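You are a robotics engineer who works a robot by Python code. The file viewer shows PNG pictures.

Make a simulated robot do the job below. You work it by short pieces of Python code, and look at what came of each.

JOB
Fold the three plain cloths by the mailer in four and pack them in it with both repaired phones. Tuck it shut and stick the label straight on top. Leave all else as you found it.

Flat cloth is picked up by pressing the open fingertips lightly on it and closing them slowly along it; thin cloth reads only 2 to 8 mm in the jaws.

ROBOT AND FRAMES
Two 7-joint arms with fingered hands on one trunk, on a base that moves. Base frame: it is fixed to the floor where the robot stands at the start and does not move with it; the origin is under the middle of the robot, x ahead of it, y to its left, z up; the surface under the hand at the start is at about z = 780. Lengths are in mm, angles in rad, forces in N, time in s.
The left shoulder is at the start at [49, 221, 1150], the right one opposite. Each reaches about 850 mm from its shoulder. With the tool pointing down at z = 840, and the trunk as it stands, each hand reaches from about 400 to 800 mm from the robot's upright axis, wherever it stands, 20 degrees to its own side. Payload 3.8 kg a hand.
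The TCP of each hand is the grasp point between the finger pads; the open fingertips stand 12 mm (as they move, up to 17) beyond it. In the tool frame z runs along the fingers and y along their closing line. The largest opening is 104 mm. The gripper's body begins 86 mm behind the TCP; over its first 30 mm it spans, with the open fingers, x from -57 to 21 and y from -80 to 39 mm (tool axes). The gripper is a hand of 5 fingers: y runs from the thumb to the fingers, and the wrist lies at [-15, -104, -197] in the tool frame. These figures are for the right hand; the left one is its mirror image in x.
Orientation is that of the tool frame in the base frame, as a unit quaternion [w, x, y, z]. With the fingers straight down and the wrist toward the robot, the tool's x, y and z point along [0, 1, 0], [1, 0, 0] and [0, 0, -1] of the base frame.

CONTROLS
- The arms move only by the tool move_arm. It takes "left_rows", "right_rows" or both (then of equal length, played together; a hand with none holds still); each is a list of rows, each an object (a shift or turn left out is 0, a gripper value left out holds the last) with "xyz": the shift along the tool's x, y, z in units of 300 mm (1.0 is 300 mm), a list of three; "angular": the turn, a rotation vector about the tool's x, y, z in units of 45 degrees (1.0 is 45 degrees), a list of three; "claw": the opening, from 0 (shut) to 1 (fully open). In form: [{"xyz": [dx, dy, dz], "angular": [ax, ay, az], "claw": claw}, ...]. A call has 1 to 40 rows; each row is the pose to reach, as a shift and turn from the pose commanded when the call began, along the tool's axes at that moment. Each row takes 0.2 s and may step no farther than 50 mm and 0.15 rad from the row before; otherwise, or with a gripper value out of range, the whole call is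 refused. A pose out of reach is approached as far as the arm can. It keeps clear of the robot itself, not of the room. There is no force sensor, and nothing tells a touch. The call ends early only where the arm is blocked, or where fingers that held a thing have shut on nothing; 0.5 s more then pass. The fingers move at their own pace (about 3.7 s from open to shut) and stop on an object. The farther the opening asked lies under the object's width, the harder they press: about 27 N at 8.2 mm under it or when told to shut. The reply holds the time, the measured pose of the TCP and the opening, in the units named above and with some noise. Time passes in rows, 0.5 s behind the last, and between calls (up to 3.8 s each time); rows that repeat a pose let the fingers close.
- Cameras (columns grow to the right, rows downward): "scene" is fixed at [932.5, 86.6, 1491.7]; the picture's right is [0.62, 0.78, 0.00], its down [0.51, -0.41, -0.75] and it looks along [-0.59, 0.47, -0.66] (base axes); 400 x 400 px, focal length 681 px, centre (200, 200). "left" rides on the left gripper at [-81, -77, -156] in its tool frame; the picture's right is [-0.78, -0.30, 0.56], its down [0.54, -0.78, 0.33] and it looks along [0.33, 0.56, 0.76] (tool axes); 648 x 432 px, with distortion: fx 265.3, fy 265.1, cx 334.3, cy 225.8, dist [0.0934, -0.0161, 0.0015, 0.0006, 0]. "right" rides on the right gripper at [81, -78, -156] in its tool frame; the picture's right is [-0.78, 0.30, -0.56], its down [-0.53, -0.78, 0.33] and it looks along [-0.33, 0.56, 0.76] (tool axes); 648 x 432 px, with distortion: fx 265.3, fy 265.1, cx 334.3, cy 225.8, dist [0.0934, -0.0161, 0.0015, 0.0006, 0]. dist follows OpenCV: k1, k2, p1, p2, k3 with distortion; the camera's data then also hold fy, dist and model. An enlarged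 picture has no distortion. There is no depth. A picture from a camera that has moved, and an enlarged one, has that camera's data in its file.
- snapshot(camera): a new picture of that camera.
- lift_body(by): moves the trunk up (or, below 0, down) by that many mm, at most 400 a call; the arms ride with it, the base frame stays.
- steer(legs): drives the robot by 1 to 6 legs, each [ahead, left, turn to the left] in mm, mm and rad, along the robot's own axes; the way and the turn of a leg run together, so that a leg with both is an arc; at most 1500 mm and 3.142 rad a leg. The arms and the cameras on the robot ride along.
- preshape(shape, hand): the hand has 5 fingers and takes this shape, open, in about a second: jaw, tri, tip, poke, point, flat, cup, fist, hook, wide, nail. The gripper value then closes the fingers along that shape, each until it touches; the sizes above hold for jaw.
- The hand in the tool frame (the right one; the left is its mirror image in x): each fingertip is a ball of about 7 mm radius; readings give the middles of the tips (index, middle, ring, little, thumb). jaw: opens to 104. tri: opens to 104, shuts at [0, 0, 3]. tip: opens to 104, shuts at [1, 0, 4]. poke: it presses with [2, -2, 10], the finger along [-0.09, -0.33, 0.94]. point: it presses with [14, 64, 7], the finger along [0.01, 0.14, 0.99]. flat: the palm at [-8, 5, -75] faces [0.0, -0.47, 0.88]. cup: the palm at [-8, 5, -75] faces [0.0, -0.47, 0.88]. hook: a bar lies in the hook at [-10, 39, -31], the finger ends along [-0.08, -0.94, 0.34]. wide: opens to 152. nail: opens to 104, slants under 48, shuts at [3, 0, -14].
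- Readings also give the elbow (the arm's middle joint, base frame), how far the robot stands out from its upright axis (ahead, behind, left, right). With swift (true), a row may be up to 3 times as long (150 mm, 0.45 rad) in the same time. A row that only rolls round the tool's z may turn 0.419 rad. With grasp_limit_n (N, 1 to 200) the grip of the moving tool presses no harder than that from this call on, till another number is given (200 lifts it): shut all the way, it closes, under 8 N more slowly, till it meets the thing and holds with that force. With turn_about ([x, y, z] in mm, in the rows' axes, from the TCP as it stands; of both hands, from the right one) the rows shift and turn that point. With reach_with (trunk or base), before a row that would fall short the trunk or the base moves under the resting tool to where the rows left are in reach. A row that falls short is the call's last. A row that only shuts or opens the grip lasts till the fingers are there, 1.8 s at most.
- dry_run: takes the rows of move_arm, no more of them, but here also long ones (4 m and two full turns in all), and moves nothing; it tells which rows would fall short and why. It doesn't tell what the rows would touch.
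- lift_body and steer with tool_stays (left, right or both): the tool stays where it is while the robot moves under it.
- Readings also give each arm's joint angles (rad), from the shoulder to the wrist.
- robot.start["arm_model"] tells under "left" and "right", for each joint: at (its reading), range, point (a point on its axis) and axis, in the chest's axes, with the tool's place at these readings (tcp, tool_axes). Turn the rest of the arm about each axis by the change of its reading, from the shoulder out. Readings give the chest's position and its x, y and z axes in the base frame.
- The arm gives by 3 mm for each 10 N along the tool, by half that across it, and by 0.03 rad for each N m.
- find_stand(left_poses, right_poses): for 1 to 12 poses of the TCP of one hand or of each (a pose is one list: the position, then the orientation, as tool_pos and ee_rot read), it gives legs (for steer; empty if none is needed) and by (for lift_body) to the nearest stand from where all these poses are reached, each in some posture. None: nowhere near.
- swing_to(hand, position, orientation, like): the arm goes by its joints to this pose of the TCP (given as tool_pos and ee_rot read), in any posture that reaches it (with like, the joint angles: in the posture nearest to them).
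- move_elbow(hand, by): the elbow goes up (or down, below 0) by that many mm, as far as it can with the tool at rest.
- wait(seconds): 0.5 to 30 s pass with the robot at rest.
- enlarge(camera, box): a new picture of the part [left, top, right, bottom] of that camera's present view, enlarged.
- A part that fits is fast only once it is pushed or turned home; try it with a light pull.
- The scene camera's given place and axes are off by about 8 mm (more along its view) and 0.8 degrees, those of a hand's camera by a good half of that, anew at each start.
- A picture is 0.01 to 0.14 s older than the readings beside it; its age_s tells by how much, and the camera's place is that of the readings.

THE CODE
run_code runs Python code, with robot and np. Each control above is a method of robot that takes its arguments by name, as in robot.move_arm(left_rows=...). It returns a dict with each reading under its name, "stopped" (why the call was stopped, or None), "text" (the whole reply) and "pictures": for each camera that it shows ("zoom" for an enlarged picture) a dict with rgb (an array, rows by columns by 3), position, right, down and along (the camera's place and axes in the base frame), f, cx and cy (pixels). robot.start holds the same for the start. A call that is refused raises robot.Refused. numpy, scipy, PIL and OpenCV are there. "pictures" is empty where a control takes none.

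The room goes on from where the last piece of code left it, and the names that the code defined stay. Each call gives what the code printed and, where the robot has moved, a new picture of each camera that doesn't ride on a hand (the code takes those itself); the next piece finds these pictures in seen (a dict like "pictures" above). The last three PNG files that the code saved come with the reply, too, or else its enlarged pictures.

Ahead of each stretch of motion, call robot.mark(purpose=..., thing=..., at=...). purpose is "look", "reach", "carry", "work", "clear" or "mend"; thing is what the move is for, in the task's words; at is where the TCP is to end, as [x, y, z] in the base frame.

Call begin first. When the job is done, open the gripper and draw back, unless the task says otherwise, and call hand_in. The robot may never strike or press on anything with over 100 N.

Request:
begin()

```text
The code runs in /workdir/runs/start0.
time_s: 0.0
left_tool_pos: [406.0, 430.5, 923.9]
left_ee_rot: [0.001, 0.71, 0.705, -0.003]
left_finger_gap: 103.6
left_shape: jaw
left_fingertips: [[-5.3, 58.5, 2.5], [11.1, 59.5, 4.6], [28.2, 60.2, 0.1], [42.5, 57.3, -19.5], [-0.4, -59.7, 2.3]]
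left_joint angles: [-0.126, 0.763, 0.648, 2.182, 0.962, -1.524, 0.035]
left_elbow: [20.1, 436.1, 951.9]
right_tool_pos: [479.7, 65.1, 943.0]
right_ee_rot: [0.001, 0.705, 0.71, 0.0]
right_finger_gap: 103.6
right_shape: jaw
right_fingertips: [[6.1, 58.1, 2.6], [-10.4, 59.2, 4.3], [-27.6, 58.8, 0.4], [-43.0, 56.6, -18.8], [0.4, -59.2, 2.1]]
right_joint angles: [1.396, 0.258, -1.311, 1.841, -2.478, 1.728, -1.773]
right_elbow: [326.9, -268.0, 1068.0]
trunk travel left (down, up): [-228.0, 228.0]
robot x, y, heading: [-1.8, -1.9, -0.002]
stands out: [560.0, 320.0, 500.0, 330.0]
chest position: [9.9, 0.2, 1155.5]
chest axes: [[0.9905, 0.0, -0.1376], [0.0, 1.0, -0.0001], [0.1376, 0.0001, 0.9905]]
at 0 s; pictures: scene
```

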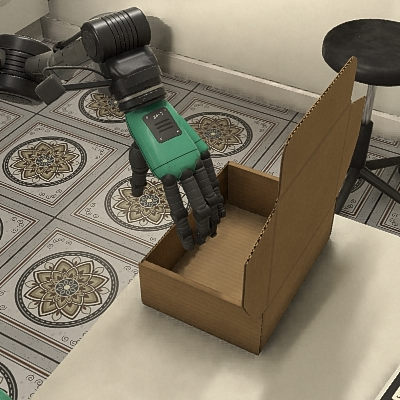

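```python
from PIL import Image
import cv2, json
print(robot.start.keys())
for k,v in robot.start.items():
    if k not in('pictures','text'): print(k, v)
def save(p,name,scale=1):
    im=Image.fromarray(p['rgb'])
    if scale!=1: im=im.resize((int(im.width*scale),int(im.height*scale)),Image.LANCZOS)
    im.save(name)
P={}
for c in ['scene','left','right']:
    r=robot.snapshot(camera=c)
    p=r['pictures'][c]; P[c]=p
    print(c,{k:v for k,v in p.items() if k!='rgb'})
    save(p,c+'.png',2)
```

```text
dict_keys(['stopped', 'text', 'time_s', 'left_tool_pos', 'left_ee_rot', 'left_finger_gap', 'left_shape', 'left_fingertips', 'left_joint angles', 'left_elbow', 'right_tool_pos', 'right_ee_rot', 'right_finger_gap', 'right_shape', 'right_fingertips', 'right_joint angles', 'right_elbow', 'trunk travel left (down, up)', 'robot x, y, heading', 'stands out', 'chest position', 'chest axes', 'pictures', 'arm_model'])
stopped None
time_s 0.0
left_tool_pos [406.0, 430.5, 923.9]
left_ee_rot [0.001, 0.71, 0.705, -0.003]
left_finger_gap 103.6
left_shape jaw
left_fingertips [[-5.3, 58.5, 2.5], [11.1, 59.5, 4.6], [28.2, 60.2, 0.1], [42.5, 57.3, -19.5], [-0.4, -59.7, 2.3]]
left_joint angles [-0.126, 0.763, 0.648, 2.182, 0.962, -1.524, 0.035]
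left_elbow [20.1, 436.1, 951.9]
right_tool_pos [479.7, 65.1, 943.0]
right_ee_rot [0.001, 0.705, 0.71, 0.0]
right_finger_gap 103.6
right_shape jaw
right_fingertips [[6.1, 58.1, 2.6], [-10.4, 59.2, 4.3], [-27.6, 58.8, 0.4], [-43.0, 56.6, -18.8], [0.4, -59.2, 2.1]]
right_joint angles [1.396, 0.258, -1.311, 1.841, -2.478, 1.728, -1.773]
right_elbow [326.9, -268.0, 1068.0]
trunk travel left (down, up) [-228.0, 228.0]
robot x, y, heading [-1.8, -1.9, -0.002]
stands out [560.0, 320.0, 500.0, 330.0]
chest position [9.9, 0.2, 1155.5]
chest axes [[0.9905, 0.0, -0.1376], [0.0, 1.0, -0.0001], [0.1376, 0.0001, 0.9905]]
arm_model {'left': {'at': [-0.12584, 0.76253, 0.64752, 2.18114, 0.96203, -1.52315, 0.03473], 'range': [[-1.15192, 2.96706], [-0.40143, 2.56563], [-2.56563, 2.56563], [0.03491, 2.51327], [-2.86234, 2.86234], [-2.00713, 2.00713], [-3.00197, 3.00197]], 'point': [[39.7, 151.9, 0.2], [39.7, 221.0, 0.3], [31.8, 281.5, -62.6], [38.2, 435.6, -199.9], [128.3, 455.7, -141.9], [294.1, 447.1, 7.1], [332.7, 446.7, -32.0]], 'axis': [[0.0, -1.0, -0.0001], [0.9921, 0.0, -0.1253], [0.0906, -0.6908, 0.7173], [0.5294, -0.5767, -0.6222], [-0.7431, 0.0385, -0.668], [-0.0329, -0.9992, -0.0209], [-0.703, 0.0083, 0.7111]], 'slides': [False, False, False, False, False, False, False], 'tcp': [423.8, 430.4, -174.4], 'tool_axes': [[0.0083, 1.0, -0.0035], [0.991, -0.0077, 0.1335], [0.1335, -0.0045, -0.991]]}, 'right': {'at': [1.39591, 0.25831, -1.31092, 1.84097, -2.47854, 1.727, -1.77273], 'range': [[-1.15192, 2.96706], [-0.40143, 2.56563], [-2.56563, 2.56563], [0.03491, 2.51327], [-2.86234, 2.86234], [-2.00713, 2.00713], [-3.00197, 3.00197]], 'point': [[39.7, -152.2, 0.2], [39.7, -221.2, 0.2], [123.1, -243.6, -14.5], [326.3, -268.2, -42.6], [358.1, -166.4, -19.8], [363.3, 49.6, 35.4], [402.2, 49.8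, -3.4]], 'axis': [[0.0, -1.0, -0.0001], [-0.1738, 0.0001, -0.9848], [0.9521, -0.2554, -0.1681], [0.1033, -0.2486, 0.9631], [0.0232, 0.9686, 0.2476], [-0.6934, 0.1939, -0.6939], [0.7078, 0.0029, -0.7064]], 'slides': [False, False, False, False, False, False, False], 'tcp': [494.2, 65.0, -145.3], 'tool_axes': [[-0.0068, 1.0, -0.0026], [0.9901, 0.0071, 0.1401], [0.1401, -0.0017, -0.9901]]}}
scene {'position': array([ 932.5,   86.6, 1491.7]), 'right': array([0.6202, 0.7845, 0.    ]), 'down': array([ 0.5146, -0.4068, -0.7548]), 'along': array([-0.5921,  0.4681, -0.6559]), 'f': 680.7, 'cx': 200.0, 'cy': 200.0, 'age_s': 0.037}
left {'position': array([ 328.9,  350.2, 1080.2]), 'right': array([-0.3048, -0.7775, -0.55  ]), 'down': array([-0.7744,  0.5385, -0.3321]), 'along': array([ 0.5544,  0.3247, -0.7663]), 'f': 265.3, 'cx': 334.3, 'cy': 225.8, 'fy': 265.1, 'dist': array([ 0.0934, -0.0161,  0.0015,  0.0006,  0.    ]), 'model': 'radial', 'age_s': 0.042}
right {'position': array([ 401.1,  146.5, 1099. ]), 'right': array([ 0.3007, -0.7718,  0.5602]), 'down': array([-0.7725, -0.5416, -0.3314]), 'along': array([ 0.5592, -0.3331, -0.7592]), 'f': 265.3, 'cx': 334.3, 'cy': 225.8, 'fy': 265.1, 'dist': array([ 0.0934, -0.0161,  0.0015,  0.0006,  0.    ]), 'model': 'radial', 'age_s': 0.017}
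at 0 s; pictures: scene.png, left.png, right.png
```

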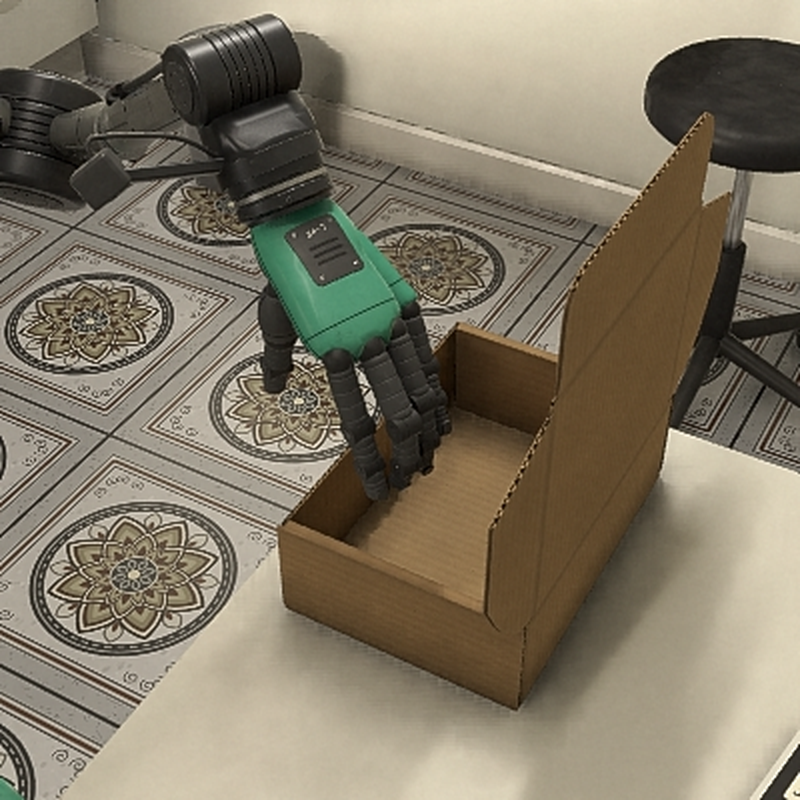

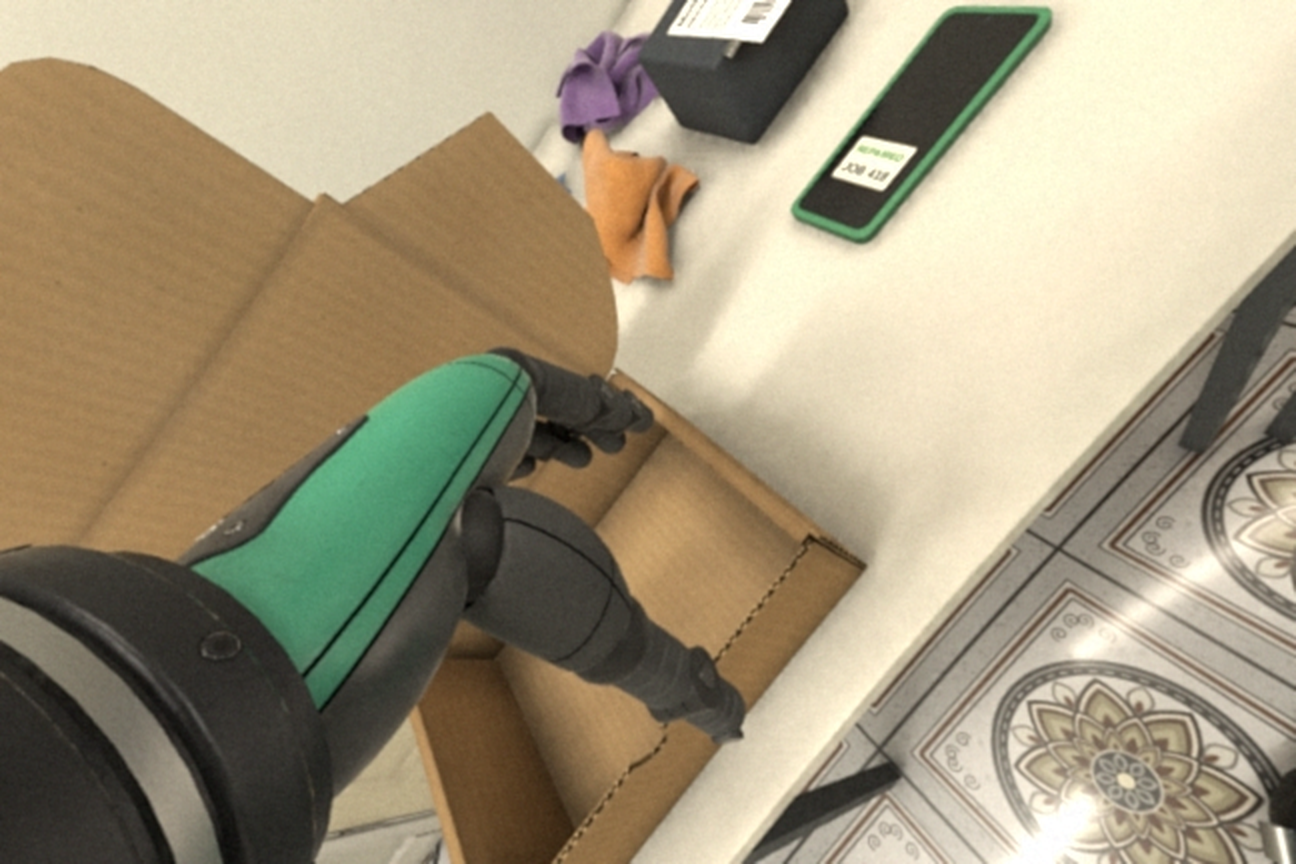

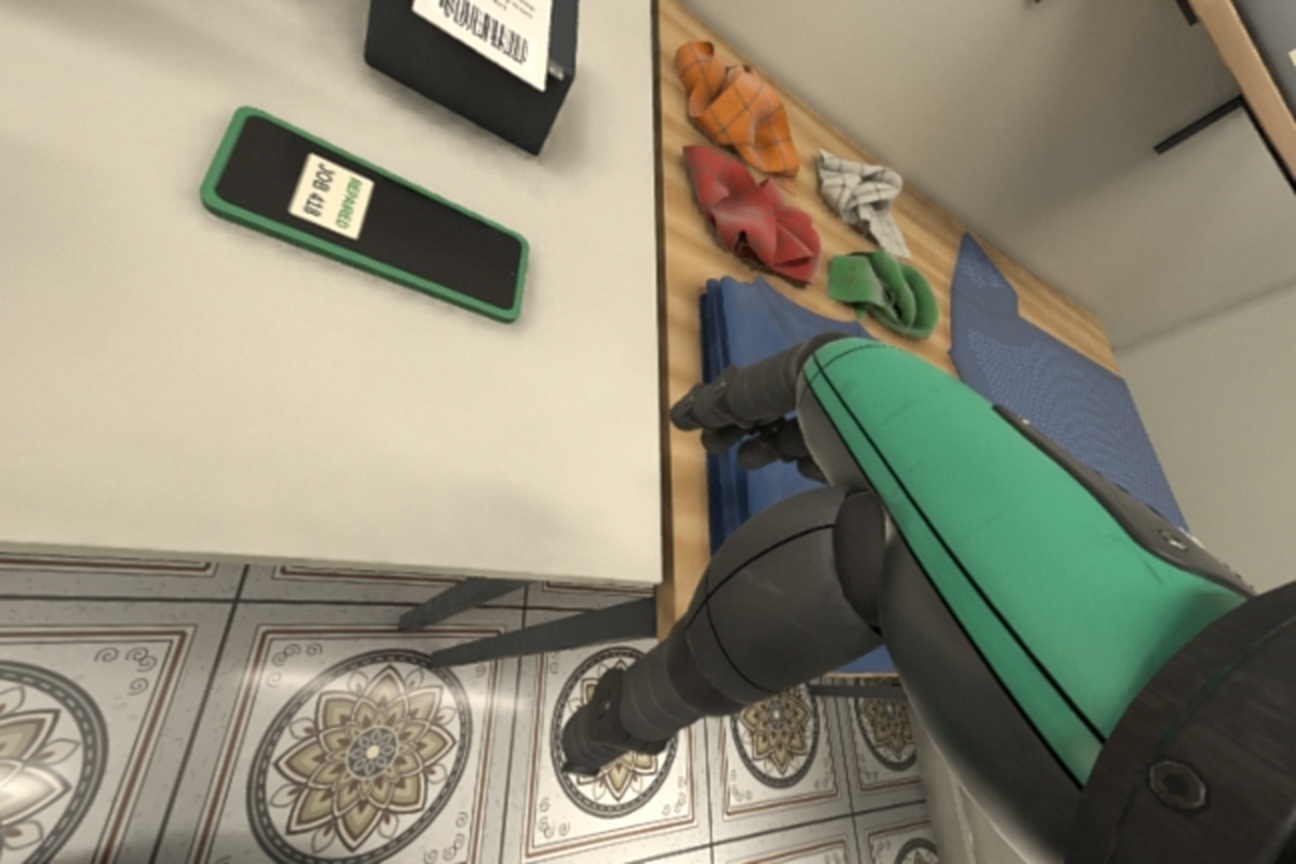

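```python
import numpy as np, cv2
from scipy.spatial.transform import Rotation as Rot
np.set_printoptions(precision=1, suppress=True, linewidth=150)
def proj(p,X):
    X=np.asarray(X,float); d=X-p['position']
    x=d@p['right']; y=d@p['down']; z=d@p['along']
    zz=np.where(z>1e-6,z,np.nan)
    x=x/zz; y=y/zz
    if 'dist' in p and p['dist'] is not None:
        k1,k2,p1,p2,k3=p['dist']; r2=x*x+y*y
        r2c=np.where(r2<3.2,r2,np.nan)
        rad=1+k1*r2c+k2*r2c**2+k3*r2c**3
        x,y=x*rad+2*p1*x*y+p2*(r2+2*x*x), y*rad+p1*(r2+2*y*y)+2*p2*x*y
    return np.stack([p['f']*x+p['cx'],p.get('fy',p['f'])*y+p['cy']],-1)
def ray(p,u,v):
    x=(u-p['cx'])/p['f']; y=(v-p['cy'])/p.get('fy',p['f'])
    if 'dist' in p and p['dist'] is not None:
        k1,k2,p1,p2,k3=p['dist']; x0,y0=x,y
        for i in range(30):
            r2=x*x+y*y; rad=1+k1*r2+k2*r2**2
            x,y=(x0-(2*p1*x*y+p2*(r2+2*x*x)))/rad,(y0-(p1*(r2+2*y*y)+2*p2*x*y))/rad
    d=p['right']*x+p['down']*y+p['along']
    return d/np.linalg.norm(d)
def onz(p,u,v,z):
    d=ray(p,u,v); t=(z-p['position'][2])/d[2]; return p['position']+t*d
def tri(obs):
    A=np.zeros((3,3));b=np.zeros(3)
    for p,u,v in obs:
        d=ray(p,u,v); M=np.eye(3)-np.outer(d,d); A+=M;b+=M@p['position']
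    X=np.linalg.solve(A,b)
    res=[np.linalg.norm(np.cross(X-p['position'],ray(p,u,v))) for p,u,v in obs]
    return X,np.array(res)
def topview(p,x0,x1,y0,y1,z=780,s=1.0,grid=50):
    # picture up = +x, picture left = +y
    xs=np.arange(x1,x0,-1/s); ys=np.arange(y1,y0,-1/s)
    Y,X=np.meshgrid(ys,xs)
    uv=proj(p,np.stack([X,Y,np.full_like(X,z)],-1))
    uv=np.nan_to_num(uv,nan=-100).astype(np.float32)
    im=cv2.remap(p['rgb'],uv[...,0],uv[...,1],cv2.INTER_CUBIC)
    im=np.ascontiguousarray(im)
    if grid:
        ov=im.copy()
        for x in range(int(np.ceil(x0/grid)*grid),int(x1),grid):
            r=int(round((x1-x)*s)); cv2.line(ov,(0,r),(im.shape[1],r),(0,120,255),1)
        for y in range(int(np.ceil(y0/grid)*grid),int(y1),grid):
            c=int(round((y1-y)*s)); cv2.line(ov,(c,0),(c,im.shape[0]),(0,120,255),1)
        im=cv2.addWeighted(ov,0.35,im,0.65,0)
        for x in range(int(np.ceil(x0/grid)*grid),int(x1),grid):
            r=int(round((x1-x)*s)); cv2.putText(im,str(x),(2,r-2),0,0.4,(255,0,0),1)
        for y in range(int(np.ceil(y0/grid)*grid),int(y1),grid):
            c=int(round((y1-y)*s)); cv2.putText(im,str(y),(c+2,12),0,0.4,(255,0,0),1)
    return im
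def sv(im,name): Image.fromarray(im).save(name)
sv(topview(P['left'],250,1150,-300,700,780,1.1),'a.png')
sv(topview(P['right'],250,1150,-700,400,780,1.1),'b.png')
sv(topview(P['scene'],250,900,50,800,780,1.3),'c.png')
```

```text
at 0 s; pictures: a.png, b.png, c.png
```

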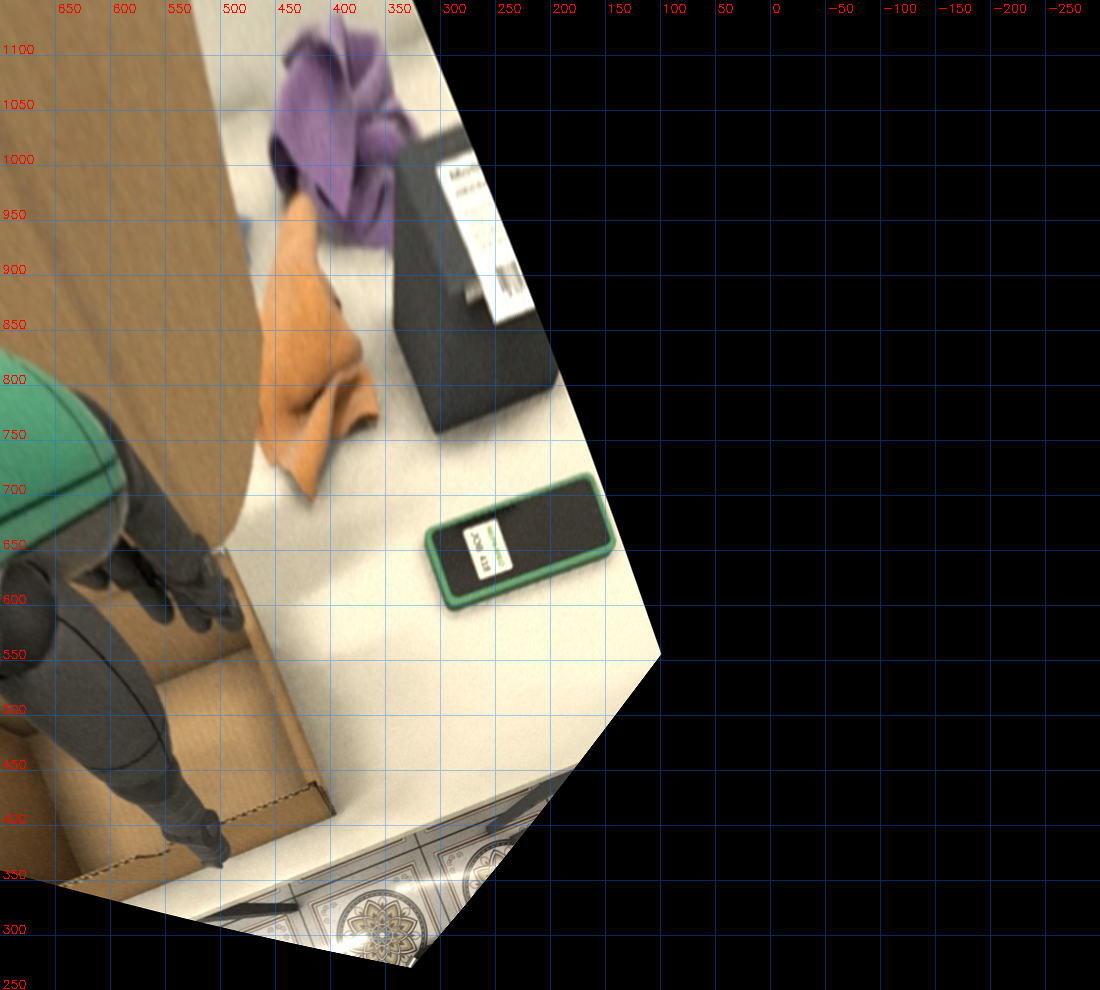

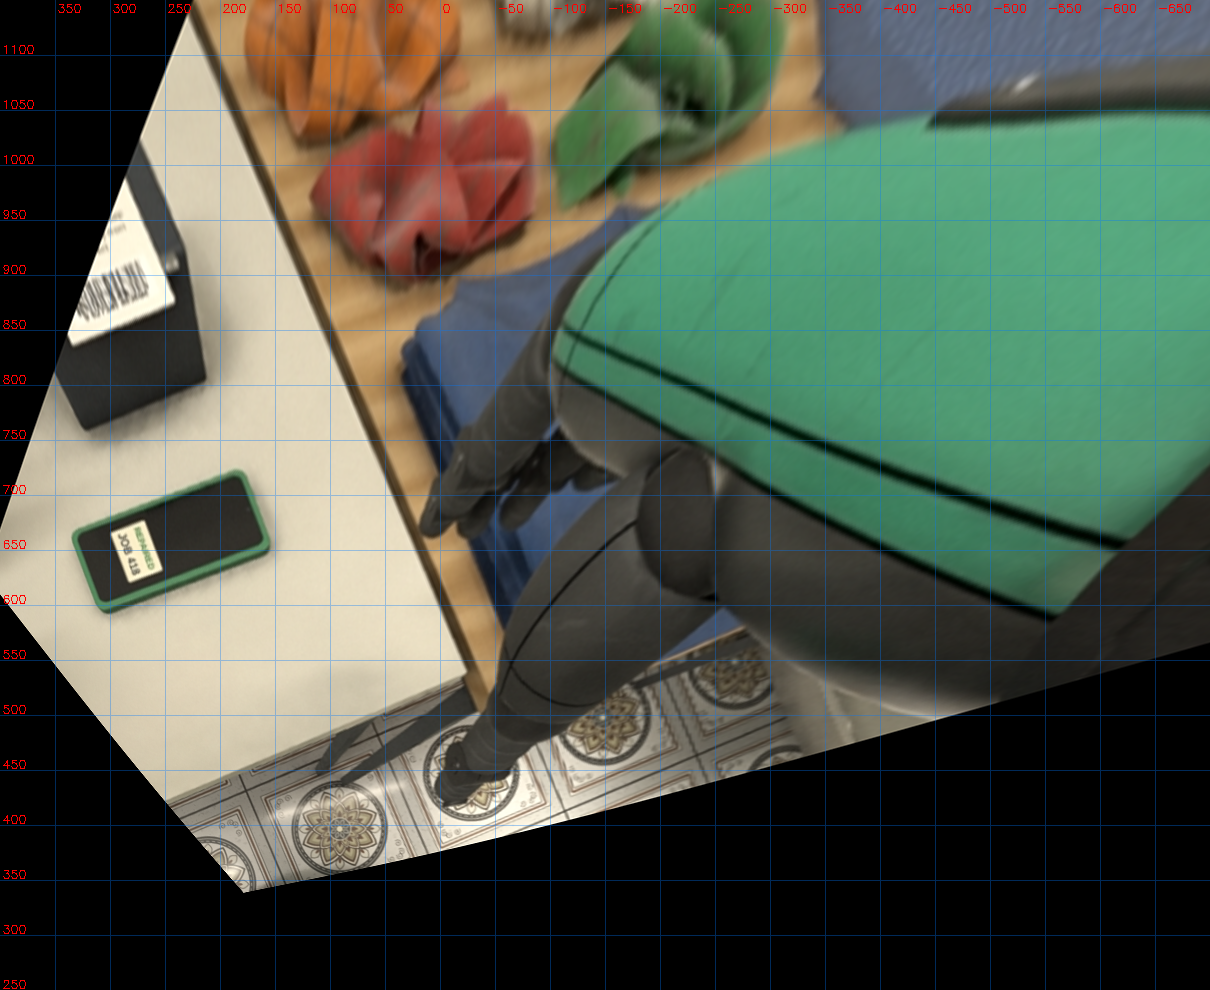

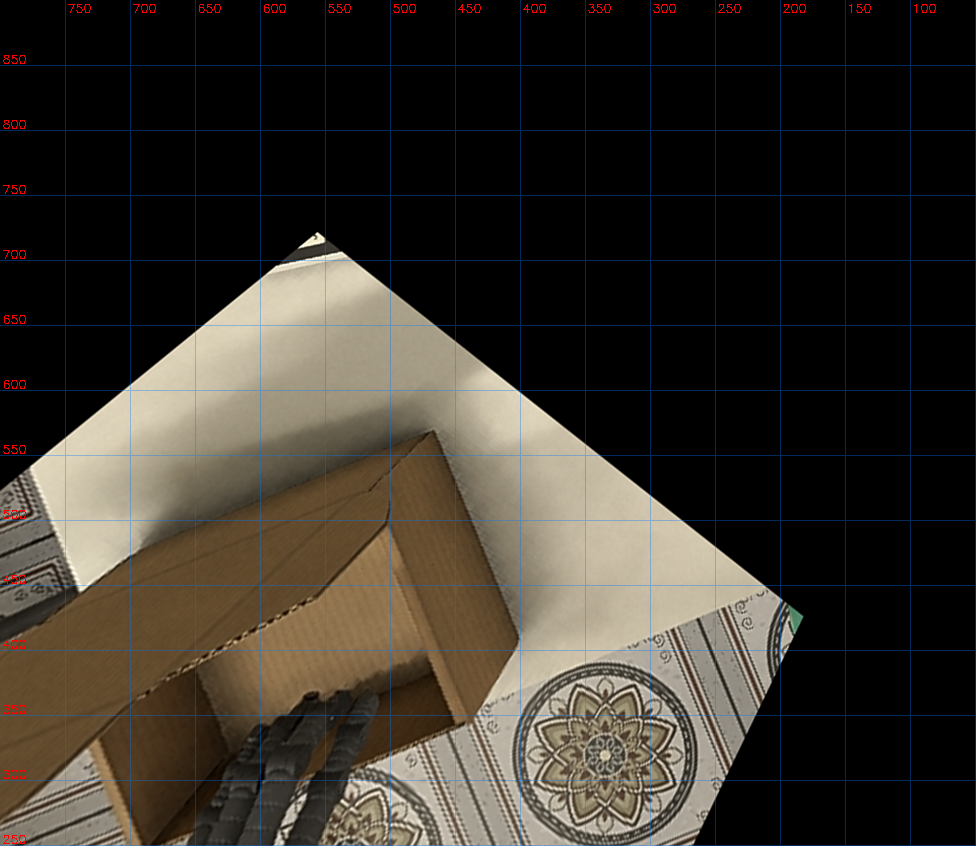

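```python
def zoom(c,box,name=None,scale=1):
    r=robot.enlarge(camera=c,box=list(box)); p=r['pictures']['zoom']
    if name: save(p,name,scale)
    return p
z1=zoom('left',[250,0,400,150],'a.png'); print(z1['rgb'].shape,{k:v for k,v in z1.items() if k!='rgb'})
z2=zoom('right',[160,0,320,100],'b.png'); print(z2['rgb'].shape)
z3=zoom('scene',[120,30,400,400],'c.png'); print(z3['rgb'].shape)
```

```text
(436, 648, 3) {'position': array([ 328.9,  350.2, 1080.2]), 'right': array([-0.3, -0.8, -0.6]), 'down': array([-0.8,  0.5, -0.3]), 'along': array([ 0.6,  0.3, -0.8]), 'f': 825.6, 'cx': 352.2, 'cy': 669.1, 'age_s': 0.042}
(436, 648, 3)
(400, 400, 3)
at 0 s; pictures: a.png, b.png, c.png
```

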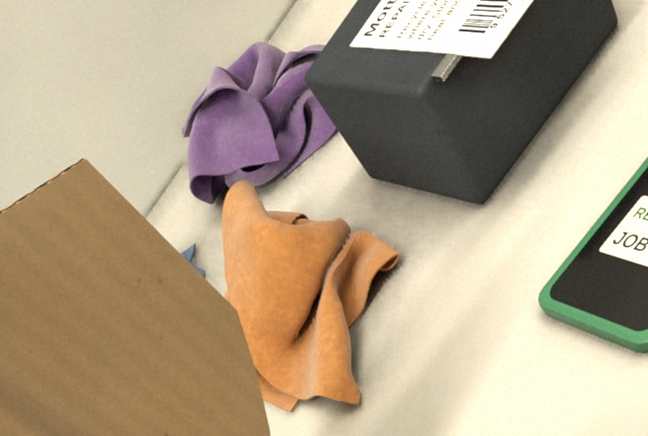

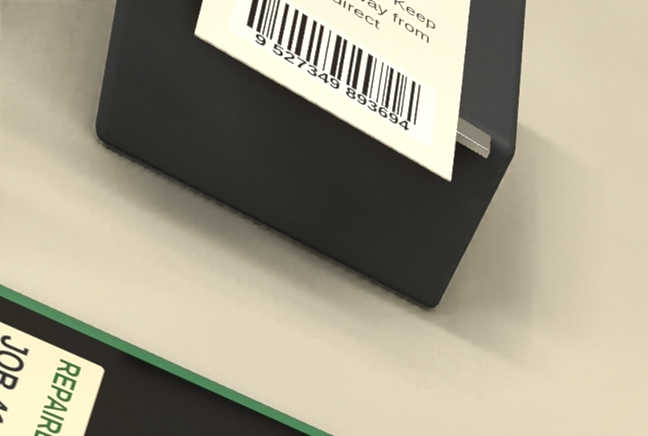

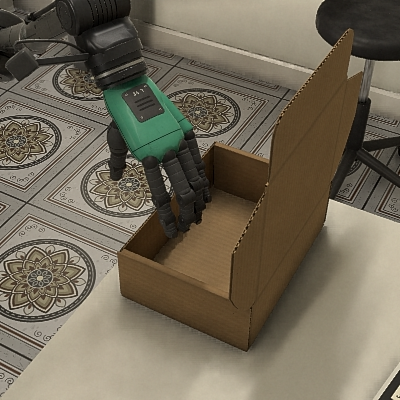

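```python
S=P['scene'];L=P['left'];R=P['right']
# table edge
for p,pts in ((L,[(1290,236),(1030,524),(760,848)]),(R,[(5,543),(300,560),(660,583),(655,10)])):
    Q=np.array([onz(p,u/2,v/2,780) for u,v in pts]); print(Q)
Q=np.array([onz(S,u/2,v/2,780) for u,v in [(60,800),(275,545),(675,428),(798,468)]]);print('scene edge',Q)
print('box',[onz(S,u/2,v/2,780) for u,v in [(285,607),(520,708),(662,475)]])
print('box L', onz(L,864/2,567/2,780))
print('top front right',tri([(S,279/2,525/2),(L,810/2,536/2)]))
print('bot front right',tri([(S,285/2,607/2),(L,864/2,567/2)]))
print('top back right',tri([(S,497/2,627/2),(L,615/2,372/2)]))
print('dust flap top',tri([(S,555/2,418/2),(L,490/2,113/2)]))
print('phone',tri([(L,864/2,240/2),(R,205/2,207/2)]), tri([(L,1052/2,14/2),(R,516/2,320/2)]))
print('printer bottom',tri([(L,755/2,141/2),(R,366/2,62/2)]))
print('label corner',tri([(L,762/2,42/2),(R,413/2,12/2)]))
print(robot.start['text'][:1500])
```

```text
[[455.1 177.4 780. ]
 [394.  320.9 780. ]
 [315.8 509.7 780. ]]
[[ 422.   248.7  780. ]
 [ 456.3  166.8  780. ]
 [ 537.8  -23.9  780. ]
 [1130.   219.1  780. ]]
scene edge [[449.4 210.4 780. ]
 [358.1 427.6 780. ]
 [448.9 741.9 780. ]
 [537.4 781.4 780. ]]
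box [array([409.6, 400.6, 780. ]), array([570. , 469.9, 780. ]), array([479. , 695.4, 780. ])]
box L [409.6 396.1 780. ]
top front right (array([409.9, 398.9, 860.1]), array([2., 2.]))
bot front right (array([410. , 398. , 780.9]), array([2.1, 2.1]))
top back right (array([559.9, 455.5, 861.8]), array([1.1, 1.1]))
dust flap top (array([ 581.6,  433.1, 1017.2]), array([36.1, 36.1]))
phone (array([580.7, 295. , 799.8]), array([0.7, 0.7])) (array([638.4, 152.7, 795.3]), array([2.7, 2.7]))
printer bottom (array([727.6, 307. , 804.5]), array([3.1, 3.1]))
label corner (array([710.3, 279.1, 867.1]), array([3.8, 3.8]))
time_s: 0.0
left_tool_pos: [406.0, 430.5, 923.9]
left_ee_rot: [0.001, 0.71, 0.705, -0.003]
left_finger_gap: 103.6
left_shape: jaw
left_fingertips: [[-5.3, 58.5, 2.5], [11.1, 59.5, 4.6], [28.2, 60.2, 0.1], [42.5, 57.3, -19.5], [-0.4, -59.7, 2.3]]
left_joint angles: [-0.126, 0.763, 0.648, 2.182, 0.962, -1.524, 0.035]
left_elbow: [20.1, 436.1, 951.9]
right_tool_pos: [479.7, 65.1, 943.0]
right_ee_rot: [0.001, 0.705, 0.71, 0.0]
right_finger_gap: 103.6
right_shape: jaw
right_fingertips: [[6.1, 58.1, 2.6], [-10.4, 59.2, 4.3], [-27.6, 58.8, 0.4], [-43.0, 56.6, -18.8], [0.4, -59.2, 2.1]]
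right_joint angles: [1.396, 0.258, -1.311, 1.841, -2.478, 1.728, -1.773]
right_elbow: [326.9, -268.0, 1068.0]
trunk travel left (down, up): [-228.0, 228.0]
robot x, y, heading: [-1.8, -1.9, -0.002]
stands out: [560.0, 320.0, 500.0, 330.0]
chest position: [9.9, 0.2, 1155.5]
chest axes: [[0.9905, 0.0, -0.1376], [0.0, 1.0, -0.0001], [0.1376, 0.0001, 0.9905]]
at 0 s; pictures: none, as the robot has not moved
```

```python
A=0.398
RT=Rot.from_euler('z',A); MT=RT.as_matrix()   # table -> base
def t2b(p): return np.asarray(p,float)@MT.T
def b2t(p): return np.asarray(p,float)@MT
def camT(p):
    q=dict(p)
    for k in('position','right','down','along'): q[k]=b2t(p[k])
    return q
def q2R(q): return Rot.from_quat([q[1],q[2],q[3],q[0]])
def R2q(r): q=r.as_quat(); return [float(q[3]),float(q[0]),float(q[1]),float(q[2])]
R0=Rot.from_matrix(np.array([[0,1,0],[1,0,0],[0,0,-1]]).T)
def ori(yaw=0,pitch=0,roll=0):
    # table frame. yaw: to the left; pitch>0: fingers swing ahead (along tool y); roll>0: fingers swing to the left
    return Rot.from_euler('z',yaw,degrees=True)*Rot.from_euler('y',-pitch,degrees=True)*Rot.from_euler('x',roll,degrees=True)*R0
def poseB(p,r): return [float(x) for x in t2b(p)]+R2q(RT*r)
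def posT(r,h): return b2t(r[h+'_tool_pos']), RT.inv()*q2R(r[h+'_ee_rot'])
print(ori(0,30,0).as_matrix()[:,2], ori(0,0,30).as_matrix()[:,2])
for name,l in [('purple',[poseB([1050,-20,800],ori(0,0))]),('purple20',[poseB([1050,-20,800],ori(0,25))]),('blue',[poseB([1030,135,800],ori(0,20))]),('ph2',[poseB([883,250,790],ori(0,0))])]:
    r=robot.find_stand(left_poses=l); print(name,r['text'])
PT={k:camT(v) for k,v in P.items()}
```

```text
[ 0.5  0.  -0.9] [ 0.   0.5 -0.9]
purple legs: [[300.0, 225.0, 0.0]]
by: -100.0
purple20 legs: [[225.0, 75.0, 0.0]]
by: -200.0
blue legs: [[150.0, 75.0, 0.0]]
by: -200.0
ph2 legs: [[75.0, 75.0, 0.0]]
by: -200.0
at 0 s; pictures: scene
```

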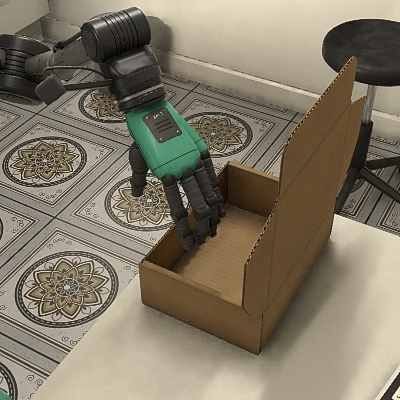

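```python
from scipy.optimize import least_squares
from scipy.ndimage import gaussian_filter1d
from scipy.spatial.transform import Slerp
AM=robot.start['arm_model']
def fk_chest(h,q,pts=False):
    m=AM[h]; Rm=np.eye(3); t=np.zeros(3); J=[]
    for i in range(7):
        a=np.array(m['axis'][i]); a/=np.linalg.norm(a); c=np.array(m['point'][i])
        J.append(Rm@c+t)
        Ri=Rot.from_rotvec(a*(q[i]-m['at'][i])).as_matrix()
        t=t+Rm@(c-Ri@c); Rm=Rm@Ri
    p=Rm@np.array(m['tcp'])+t; Rt=Rm@np.array(m['tool_axes']).T
    return (p,Rt,np.array(J)) if pts else (p,Rt)
ST=dict(robot.start)
def chestT(s=None):
    s=s or ST
    return b2t(s['chest position']), MT.T@np.array(s['chest axes']).T
def fk(h,q,ch=None):
    c,C=ch or chestT(); p,Rt,J=fk_chest(h,q,True); return c+C@p, Rot.from_matrix(C@Rt), c+J@C.T
def ik(h,p,r,q0,ch=None,w=0.5):
    lo,hi=np.array(AM[h]['range']).T; lo=lo+0.03;hi=hi-0.03
    q0=np.clip(q0,lo+1e-3,hi-1e-3)
    def f(q):
        pp,rr,J=fk(h,q,ch); return np.r_[pp-p,200*(rr*r.inv()).as_rotvec(),w*(q-q0)]
    s=least_squares(f,q0,bounds=(lo,hi),max_nfev=60)
    e=s.fun; return s.x,np.linalg.norm(e[:3]),np.linalg.norm(e[3:6])/200
for h in('left','right'):
    p,r,J=fk(h,ST[h+'_joint angles']); print(h,p,posT(ST,h)[0]); print(J)
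ql=np.array(ST['left_joint angles'])
print('mirror test',fk_chest('left',ql)[0],fk_chest('right',ql)[0],fk_chest('right',ql*[1,1,-1,1,-1,1,-1])[0],fk_chest('right',ql*[1,1,-1,1,-1,-1,-1])[0])
np.set_printoptions(precision=2)
print(fk_chest('left',ql)[1]);print(fk_chest('right',ql*[1,1,-1,1,-1,1,-1])[1])
print(fk_chest('left',np.zeros(7),True));print(fk_chest('right',np.zeros(7),True))

CMD={};CLAW={'left':1.0,'right':1.0}
def sync(r,hands=('left','right')):
    for h in hands: CMD[h]=posT(r,h)
def upd(r):
    global ST
    ST={k:v for k,v in r.items() if k!='pictures'}
def show(r=None):
    r=r or ST
    for h in('left','right'):
        p,o=posT(r,h); z=o.as_matrix()
        print(h,'p',np.round(p,1),'y',np.round(z[:,1],2),'z',np.round(z[:,2],2),'gap',r[h+'_finger_gap'],'q',np.round(r[h+'_joint angles'],2),'elb',np.round(b2t(r[h+'_elbow'])))
    b=r['robot x, y, heading']; c,C=chestT(r)
    print('t',r['time_s'],'base',np.round(b2t([b[0],b[1],0])[:2],1),round(b[2]-A,3),'chest',np.round(c),'bow',round(float(np.degrees(np.arcsin(-C[2,0]))),1),r['trunk travel left (down, up)'],'stopped',r['stopped'])
sync(ST)
def plan(L=None,R=None,v=42,w=0.125,sig=0.55,hold=0):
    # waypoints: (p,r,claw[,rows]); None keeps the last. v: mm a row (number or list per leg)
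    W={h:x for h,x in(('left',L),('right',R)) if x}
    n=max(len(x) for x in W.values()); K={}
    for h,x in W.items():
        k=[(np.array(CMD[h][0]),CMD[h][1],CLAW[h],0)]
        for i in range(n):
            e=x[i] if i<len(x) and x[i] is not None else (None,None,None)
            e=tuple(e)+(None,)*(4-len(e))
            k.append((k[-1][0] if e[0] is None else np.array(e[0],float),k[-1][1] if e[1] is None else e[1],k[-1][2] if e[2] is None else e[2],e[3] or 0))
        K[h]=k
    vs=list(v) if np.ndim(v) else [v]*n
    T=[0]
    for i in range(n):
        T.append(T[-1]+max(max(np.linalg.norm(k[i+1][0]-k[i][0])/vs[i],(k[i+1][1]*k[i][1].inv()).magnitude()/w,k[i+1][3],0.2) for k in K.values()))
    T=np.array(T); pad=1.5*sig; N=int(np.ceil(T[-1]+2*pad-1e-6)); T=T*(N-2*pad)/T[-1]+pad
    ts=np.arange(0,N*10+1)/10; out={}
    for h,k in K.items():
        tc=np.clip(ts,T[0],T[-1])
        p=np.stack([np.interp(tc,T,[e[0][j] for e in k]) for j in range(3)],1)
        q=Slerp(T,Rot.concatenate([e[1] for e in k]))(tc).as_quat()
        for i in range(1,len(q)):
            if q[i]@q[i-1]<0:q[i]*=-1
        c=np.interp(tc,T,[e[2] for e in k])
        if sig>0:
            p=gaussian_filter1d(p,sig*10,axis=0,mode='nearest',truncate=2.5);q=gaussian_filter1d(q,sig*10,axis=0,mode='nearest',truncate=2.5)
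        o=[(p[i],Rot.from_quat(q[i]),float(c[i])) for i in range(10,len(ts),10)]
        o[-1]=k[-1][:3]; o+= [o[-1]]*hold
        out[h]=o
    return out
def torows(h,o):
    p0,r0=CMD[h]; ri=r0.inv()
    return [{'xyz':[float(x) for x in ri.apply(p-p0)/300],'angular':[float(x) for x in (ri*r).as_rotvec()/(np.pi/4)],'claw':float(np.clip(c,0,1))} for p,r,c in o]
def dry(pl):
    r=robot.dry_run(**{h+'_rows':torows(h,o[:40]) for h,o in pl.items()}); print('dry',len(list(pl.values())[0]),'rows:',r['text'][:900]); return r
def run(pl,contact=False,quiet=False,**kw):
    n=len(list(pl.values())[0])
    for s in range(0,n,40):
        r=robot.move_arm(**{h+'_rows':torows(h,o[s:s+40]) for h,o in pl.items()},**kw)
        upd(r); bad=False
        for h,o in pl.items():
            e=o[min(s+39,n-1)]; CMD[h]=(e[0],e[1]); CLAW[h]=e[2]
            p,q=posT(r,h); d=np.linalg.norm(p-e[0]); da=(q*e[1].inv()).magnitude()
            if d>2.5 or da>0.02: print(h,'off by',np.round(p-e[0],1),round(da,3))
            if r['stopped'] or d>12: CMD[h]=(p,q); bad=True
            elif not contact: CMD[h]=(0.5*(p+e[0]),Slerp([0,1],Rot.concatenate([q,e[1]]))(0.5))
        if bad: print('!!',r['text'][:600]); break
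    if not quiet: show(r)
    return r
def mark(purpose,thing,at): robot.mark(purpose=purpose,thing=thing,at=[float(round(x)) for x in t2b(at)])
def snap(c,name=None,scale=2):
    p=camT(robot.snapshot(camera=c)['pictures'][c])
    if name: save(p,name,scale)
    return p
def zoomT(c,box,name=None,scale=1): return camT(zoom(c,box,name,scale))
show()
```

```text
left [540.7 239.7 924.7] [541.1 239.5 923.9]
[[ 104.4  121.1 1150.2]
 [ 131.1  184.8 1150.3]
 [ 139.4  247.  1089.1]
 [ 187.6  394.   952.3]
 [ 284.9  374.8  997.4]
 [ 451.8  295.1 1122.3]
 [ 481.9  282.  1078.3]]
right [ 467.  -125.7  943.5] [ 467.4 -125.9  943. ]
[[ -13.5 -159.2 1150.3]
 [ -40.3 -222.8 1150.3]
 [  25.4 -274.7 1124.2]
 [ 197.8 -373.8 1068.5]
 [ 269.2 -293.4 1086.7]
 [ 364.6  -99.1 1140.6]
 [ 395.2 -111.9 1096.8]]
mirror test [ 423.6  430.4 -174.1] [ 423.4 -430.7 -174.3] [ 408.7 -335.4 -293.1] [ 126.5    6.3 -241.8]
[[ 0.01  0.99  0.13]
 [ 1.   -0.01 -0.  ]
 [-0.    0.13 -0.99]]
[[-0.12  0.96  0.25]
 [ 0.04  0.26 -0.97]
 [-0.99 -0.1  -0.07]]
(array([   4.52,  206.05, -840.1 ]), array([[ 0. ,  0.8, -0.6],
       [ 1. ,  0. ,  0. ],
       [ 0. , -0.6, -0.8]]), array([[  39.7 ,  151.9 ,    0.2 ],
       [  39.69,  221.  ,    0.3 ],
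       [  39.75,  220.96,  -87.33],
       [  69.36,  221.02, -291.69],
       [  39.78,  221.01, -396.62],
       [  39.78,  221.02, -619.7 ],
       [  39.76,  221.08, -674.65]]))
(array([   4.58, -206.2 , -840.22]), array([[ 0. ,  0.8, -0.6],
       [ 1. , -0. ,  0. ],
       [ 0. , -0.6, -0.8]]), array([[  39.7 , -152.2 ,    0.2 ],
       [  39.71, -221.2 ,    0.19],
       [  39.75, -221.22,  -87.4 ],
       [  69.36, -221.25, -291.87],
       [  39.84, -221.17, -396.86],
       [  39.9 , -221.16, -619.87],
       [  39.88, -221.16, -674.81]]))
left p [541.1 239.5 923.9] y [ 0.92 -0.39 -0.  ] z [-0. -0. -1.] gap 103.6 q [-0.13  0.76  0.65  2.18  0.96 -1.52  0.04] elb [188. 394. 952.]
right p [ 467.4 -125.9  943. ] y [ 0.92 -0.38  0.  ] z [ 0. -0. -1.] gap 103.6 q [ 1.4   0.26 -1.31  1.84 -2.48  1.73 -1.77] elb [ 197. -374. 1068.]
t 0.0 base [-2.4 -1.1] -0.4 chest [   9.   -4. 1156.] bow 7.9 [-228.0, 228.0] stopped None
at 0 s; pictures: none, as the robot has not moved
```

```python
ql=np.array(ST['left_joint angles'])
pR=np.array([470,-270,980.]); 
q,e1,e2=ik('right',b2t(pR),RT.inv()*R0,np.array([0.2,0.7,0.0,2.0,0.6,-1.5,0.3])); print(q,e1,e2, t2b(fk('right',q)[2][3]))
robot.mark(purpose='reach',thing='plain cloths (right hand to its side of the table)',at=[470,-270,980])
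try:
    r=robot.swing_to(hand='right',position=list(pR),orientation=R2q(R0),like=[float(x) for x in q]); upd(r); sync(r); show()
    mark('reach','repaired phone',[500,450,924])
    r=robot.steer(legs=[[86,39,0.400]]); upd(r); sync(r); show()
except robot.Refused as e: print('refused',e)
```

```text
[ 0.51  0.69 -0.03  2.24  0.68 -1.81  0.44] 0.0006140338257184368 3.736054502659687e-06 [ 159.2  -407.19  951.69]
left p [541.3 239.5 924. ] y [ 0.92 -0.39 -0.  ] z [-0. -0. -1.] gap 103.6 q [-0.13  0.76  0.65  2.18  0.96 -1.52  0.04] elb [189. 394. 952.]
right p [ 328.3 -430.7  980.1] y [ 0.92 -0.38  0.  ] z [ 0.  0. -1.] gap 104.0 q [ 0.55  0.98 -0.16  2.25  0.87 -1.63  0.63] elb [ -47. -480. 1010.]
t 4.7 base [-2.4 -1.1] -0.4 chest [   9.   -4. 1156.] bow 7.9 [-228.0, 228.0] stopped None
left p [500.1 451.  923.4] y [ 1.   -0.01 -0.01] z [-0.01 -0.01 -1.  ] gap 103.6 q [-0.13  0.76  0.65  2.18  0.96 -1.52  0.04] elb [114. 457. 952.]
right p [ 562.6 -249.7  979.6] y [ 1.  0. -0.] z [-0.  0. -1.] gap 104.0 q [ 0.55  0.98 -0.16  2.25  0.87 -1.63  0.63] elb [ 235. -440. 1009.]
t 6.7 base [92.1 22. ] -0.005 chest [ 103.   21. 1155.] bow 7.9 [-228.0, 228.0] stopped None
at 7 s; pictures: scene
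```

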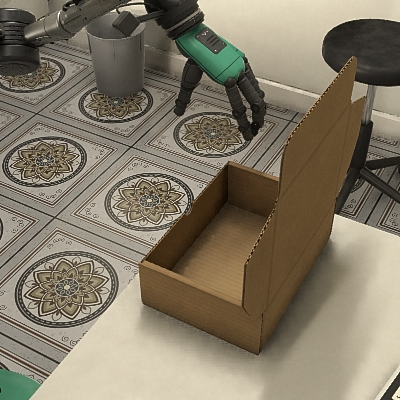

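```python
L1=snap('left'); R1=snap('right','b.png'); S1=snap('scene'); SZ=zoomT('scene',[130,50,380,370],'c.png',2)
pl=plan(L=[([560,150,975],ori(10),1.0),([665,20,1010],ori(32),1.0)])
dry(pl)
mark('reach','repaired phone',[665,20,1010])
r=run(pl)
L2=snap('left','a.png')
```

```text
dry 14 rows: every row is in reach
left fingertips at the last pose, as now bent (base frame): [[643.0, 319.0, 1008.0], [630.0, 330.0, 1007.0], [616.0, 340.0, 1011.0], [602.0, 346.0, 1030.0], [570.0, 227.0, 1008.0]]
left p [ 663.6   18.6 1010.2] y [0.85 0.53 0.01] z [ 0.    0.01 -1.  ] gap 103.6 q [ 1.49  0.14 -1.14  1.45  0.6  -1.97  1.5 ] elb [ 431.  256. 1100.]
right p [ 561.9 -250.3  979.9] y [ 1.  0. -0.] z [-0.  0. -1.] gap 104.0 q [ 0.55  0.98 -0.16  2.24  0.87 -1.62  0.63] elb [ 234. -441. 1010.]
t 10.0 base [91.9 21.9] -0.005 chest [ 102.   21. 1156.] bow 7.9 [-228.0, 228.0] stopped None
at 10 s; pictures: scene, b.png, c.png, a.png
```

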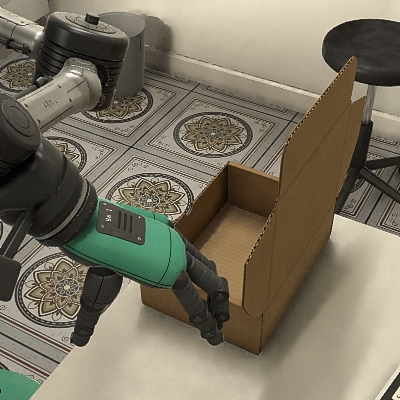

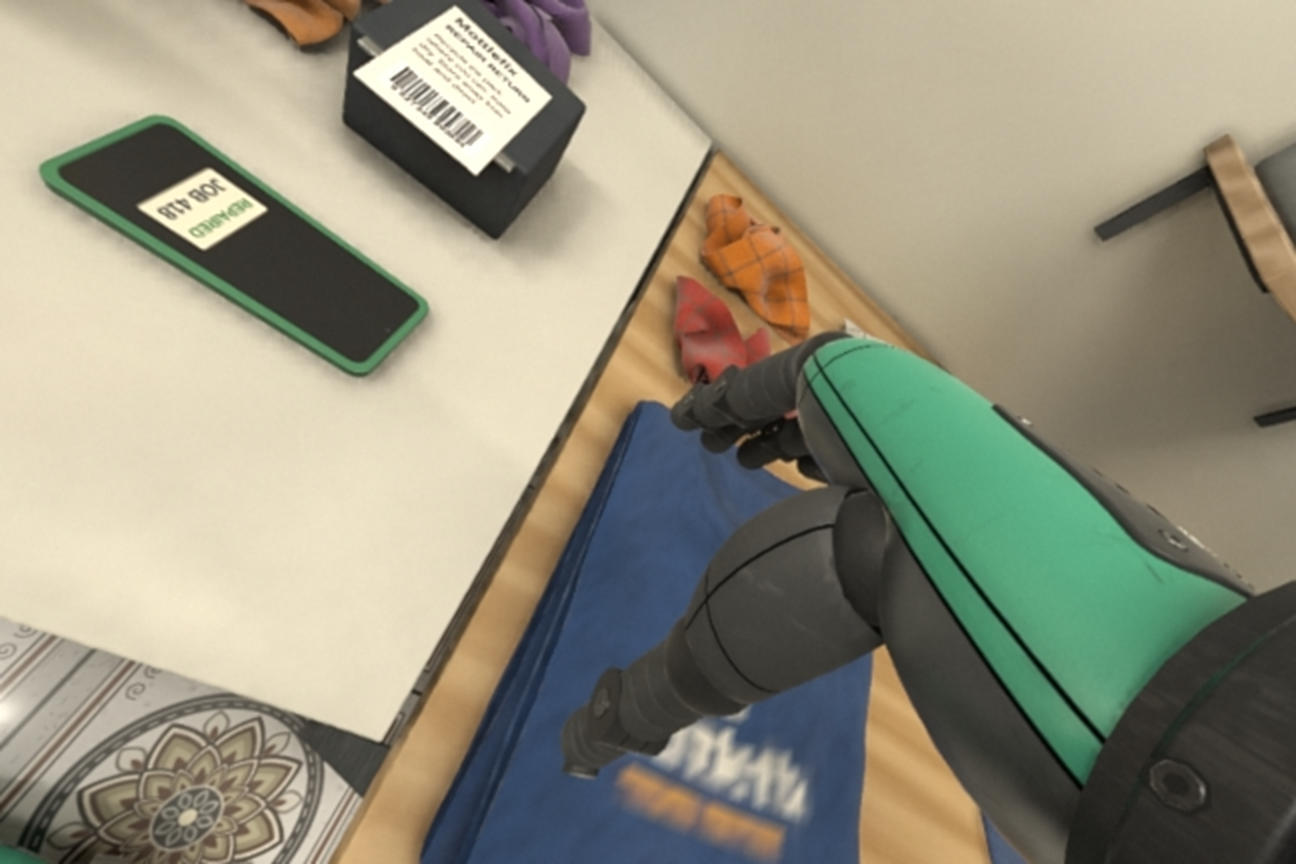

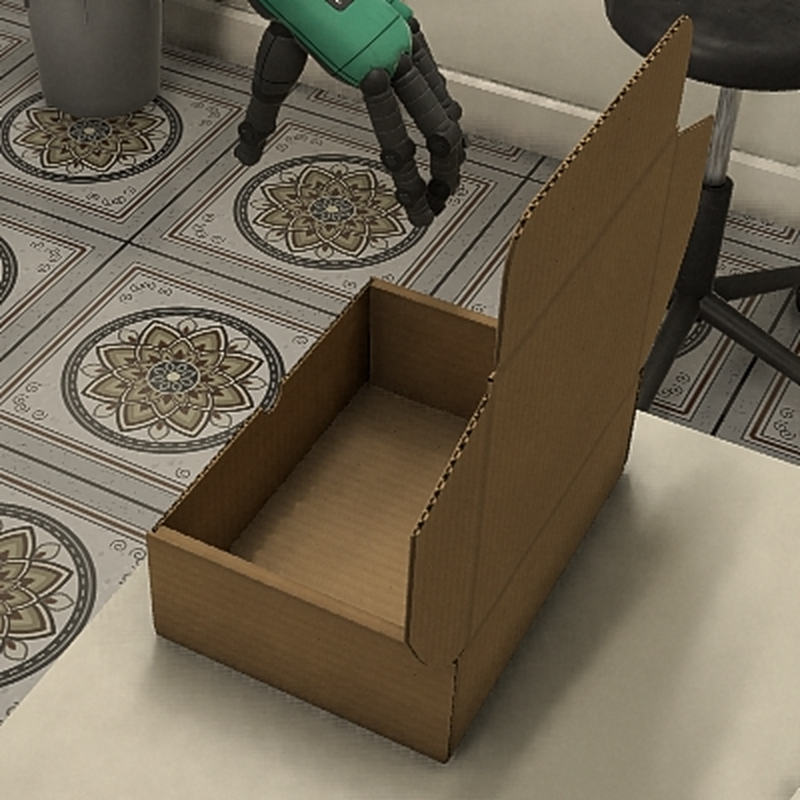

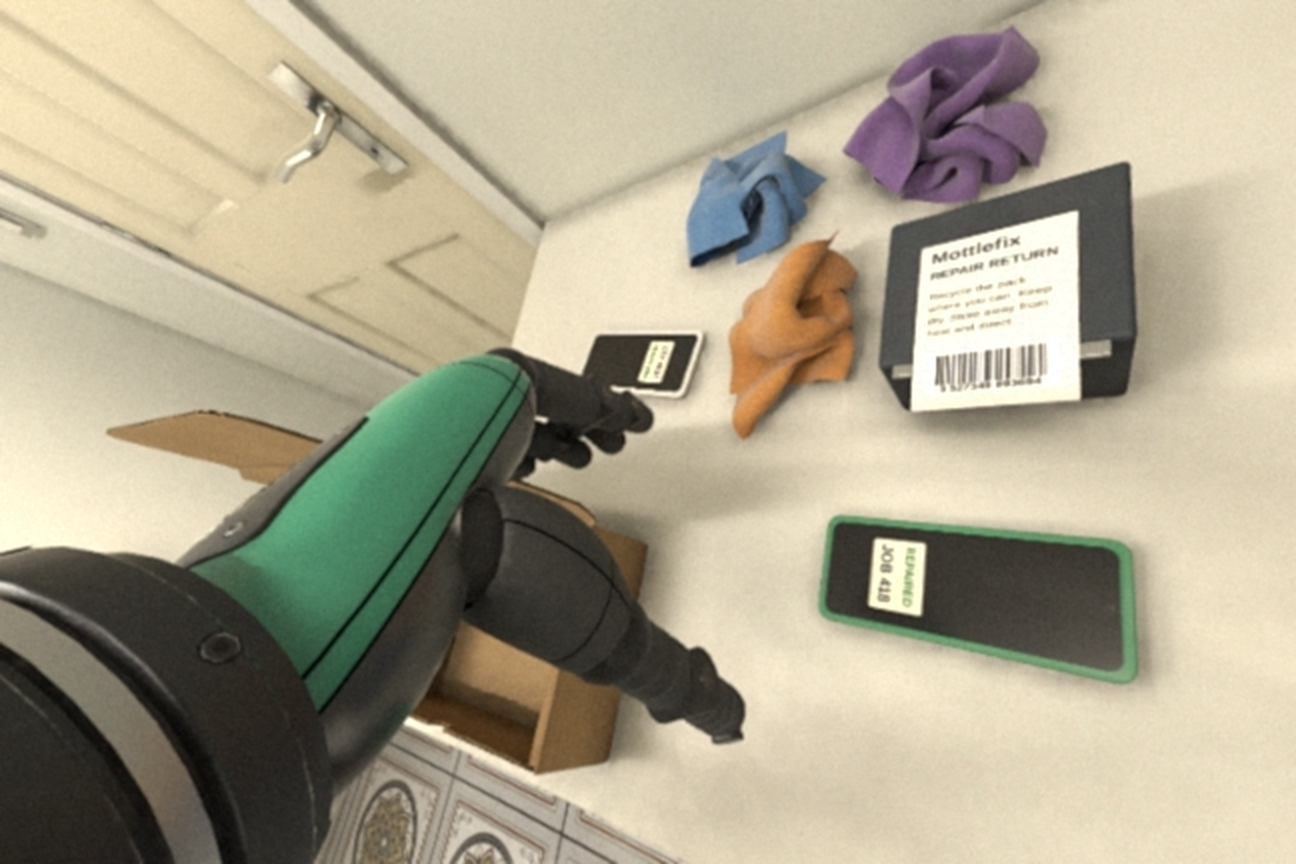

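```python
sv(topview(L2,450,1250,-300,560,785,1.3),'a.png')
Zp2=zoomT('left',[280,150,370,210],'b.png',1.5)
Zc=zoomT('left',[330,5,540,225],'c.png',2)
print('phone1', [tri([(L2,a/2,b/2),(R1,c/2,d/2)]) for a,b,c,d in [(830,516,160,114),(819,617,38,170),(1136,683,362,377),(1132,540,431,308)]])
print('label', [tri([(L2,a/2,b/2),(R1,c/2,d/2)]) for a,b,c,d in [(911,411,355,73),(1081,400,476,175),(1078,211,551,98),(921,248,455,6)]])
print('printer', [tri([(L2,a/2,b/2),(R1,c/2,d/2)]) for a,b,c,d in [(1130,163,585,108),(1128,394,497,238)]])
```

```text
phone1 [(array([726.06,  40.98, 797.39]), array([4.84, 4.84])), (array([657.33,  43.29, 798.04]), array([3.79, 3.79])), (array([ 651.5 , -110.89,  790.65]), array([1.76, 1.76])), (array([ 720.63, -115.12,  794.48]), array([2.31, 2.31]))]
label [(array([769.51, -27.68, 872.42]), array([2.69, 2.69])), (array([768.99, -98.82, 870.57]), array([1.48, 1.48])), (array([ 868.33, -101.13,  878.22]), array([1.34, 1.34])), (array([870.32, -30.55, 878.39]), array([2.86, 2.86]))]
printer [(array([ 888.6 , -120.53,  877.68]), array([1.21, 1.21])), (array([ 798.02, -119.26,  807.25]), array([1.43, 1.43]))]
at 10 s; pictures: a.png, b.png, c.png
```

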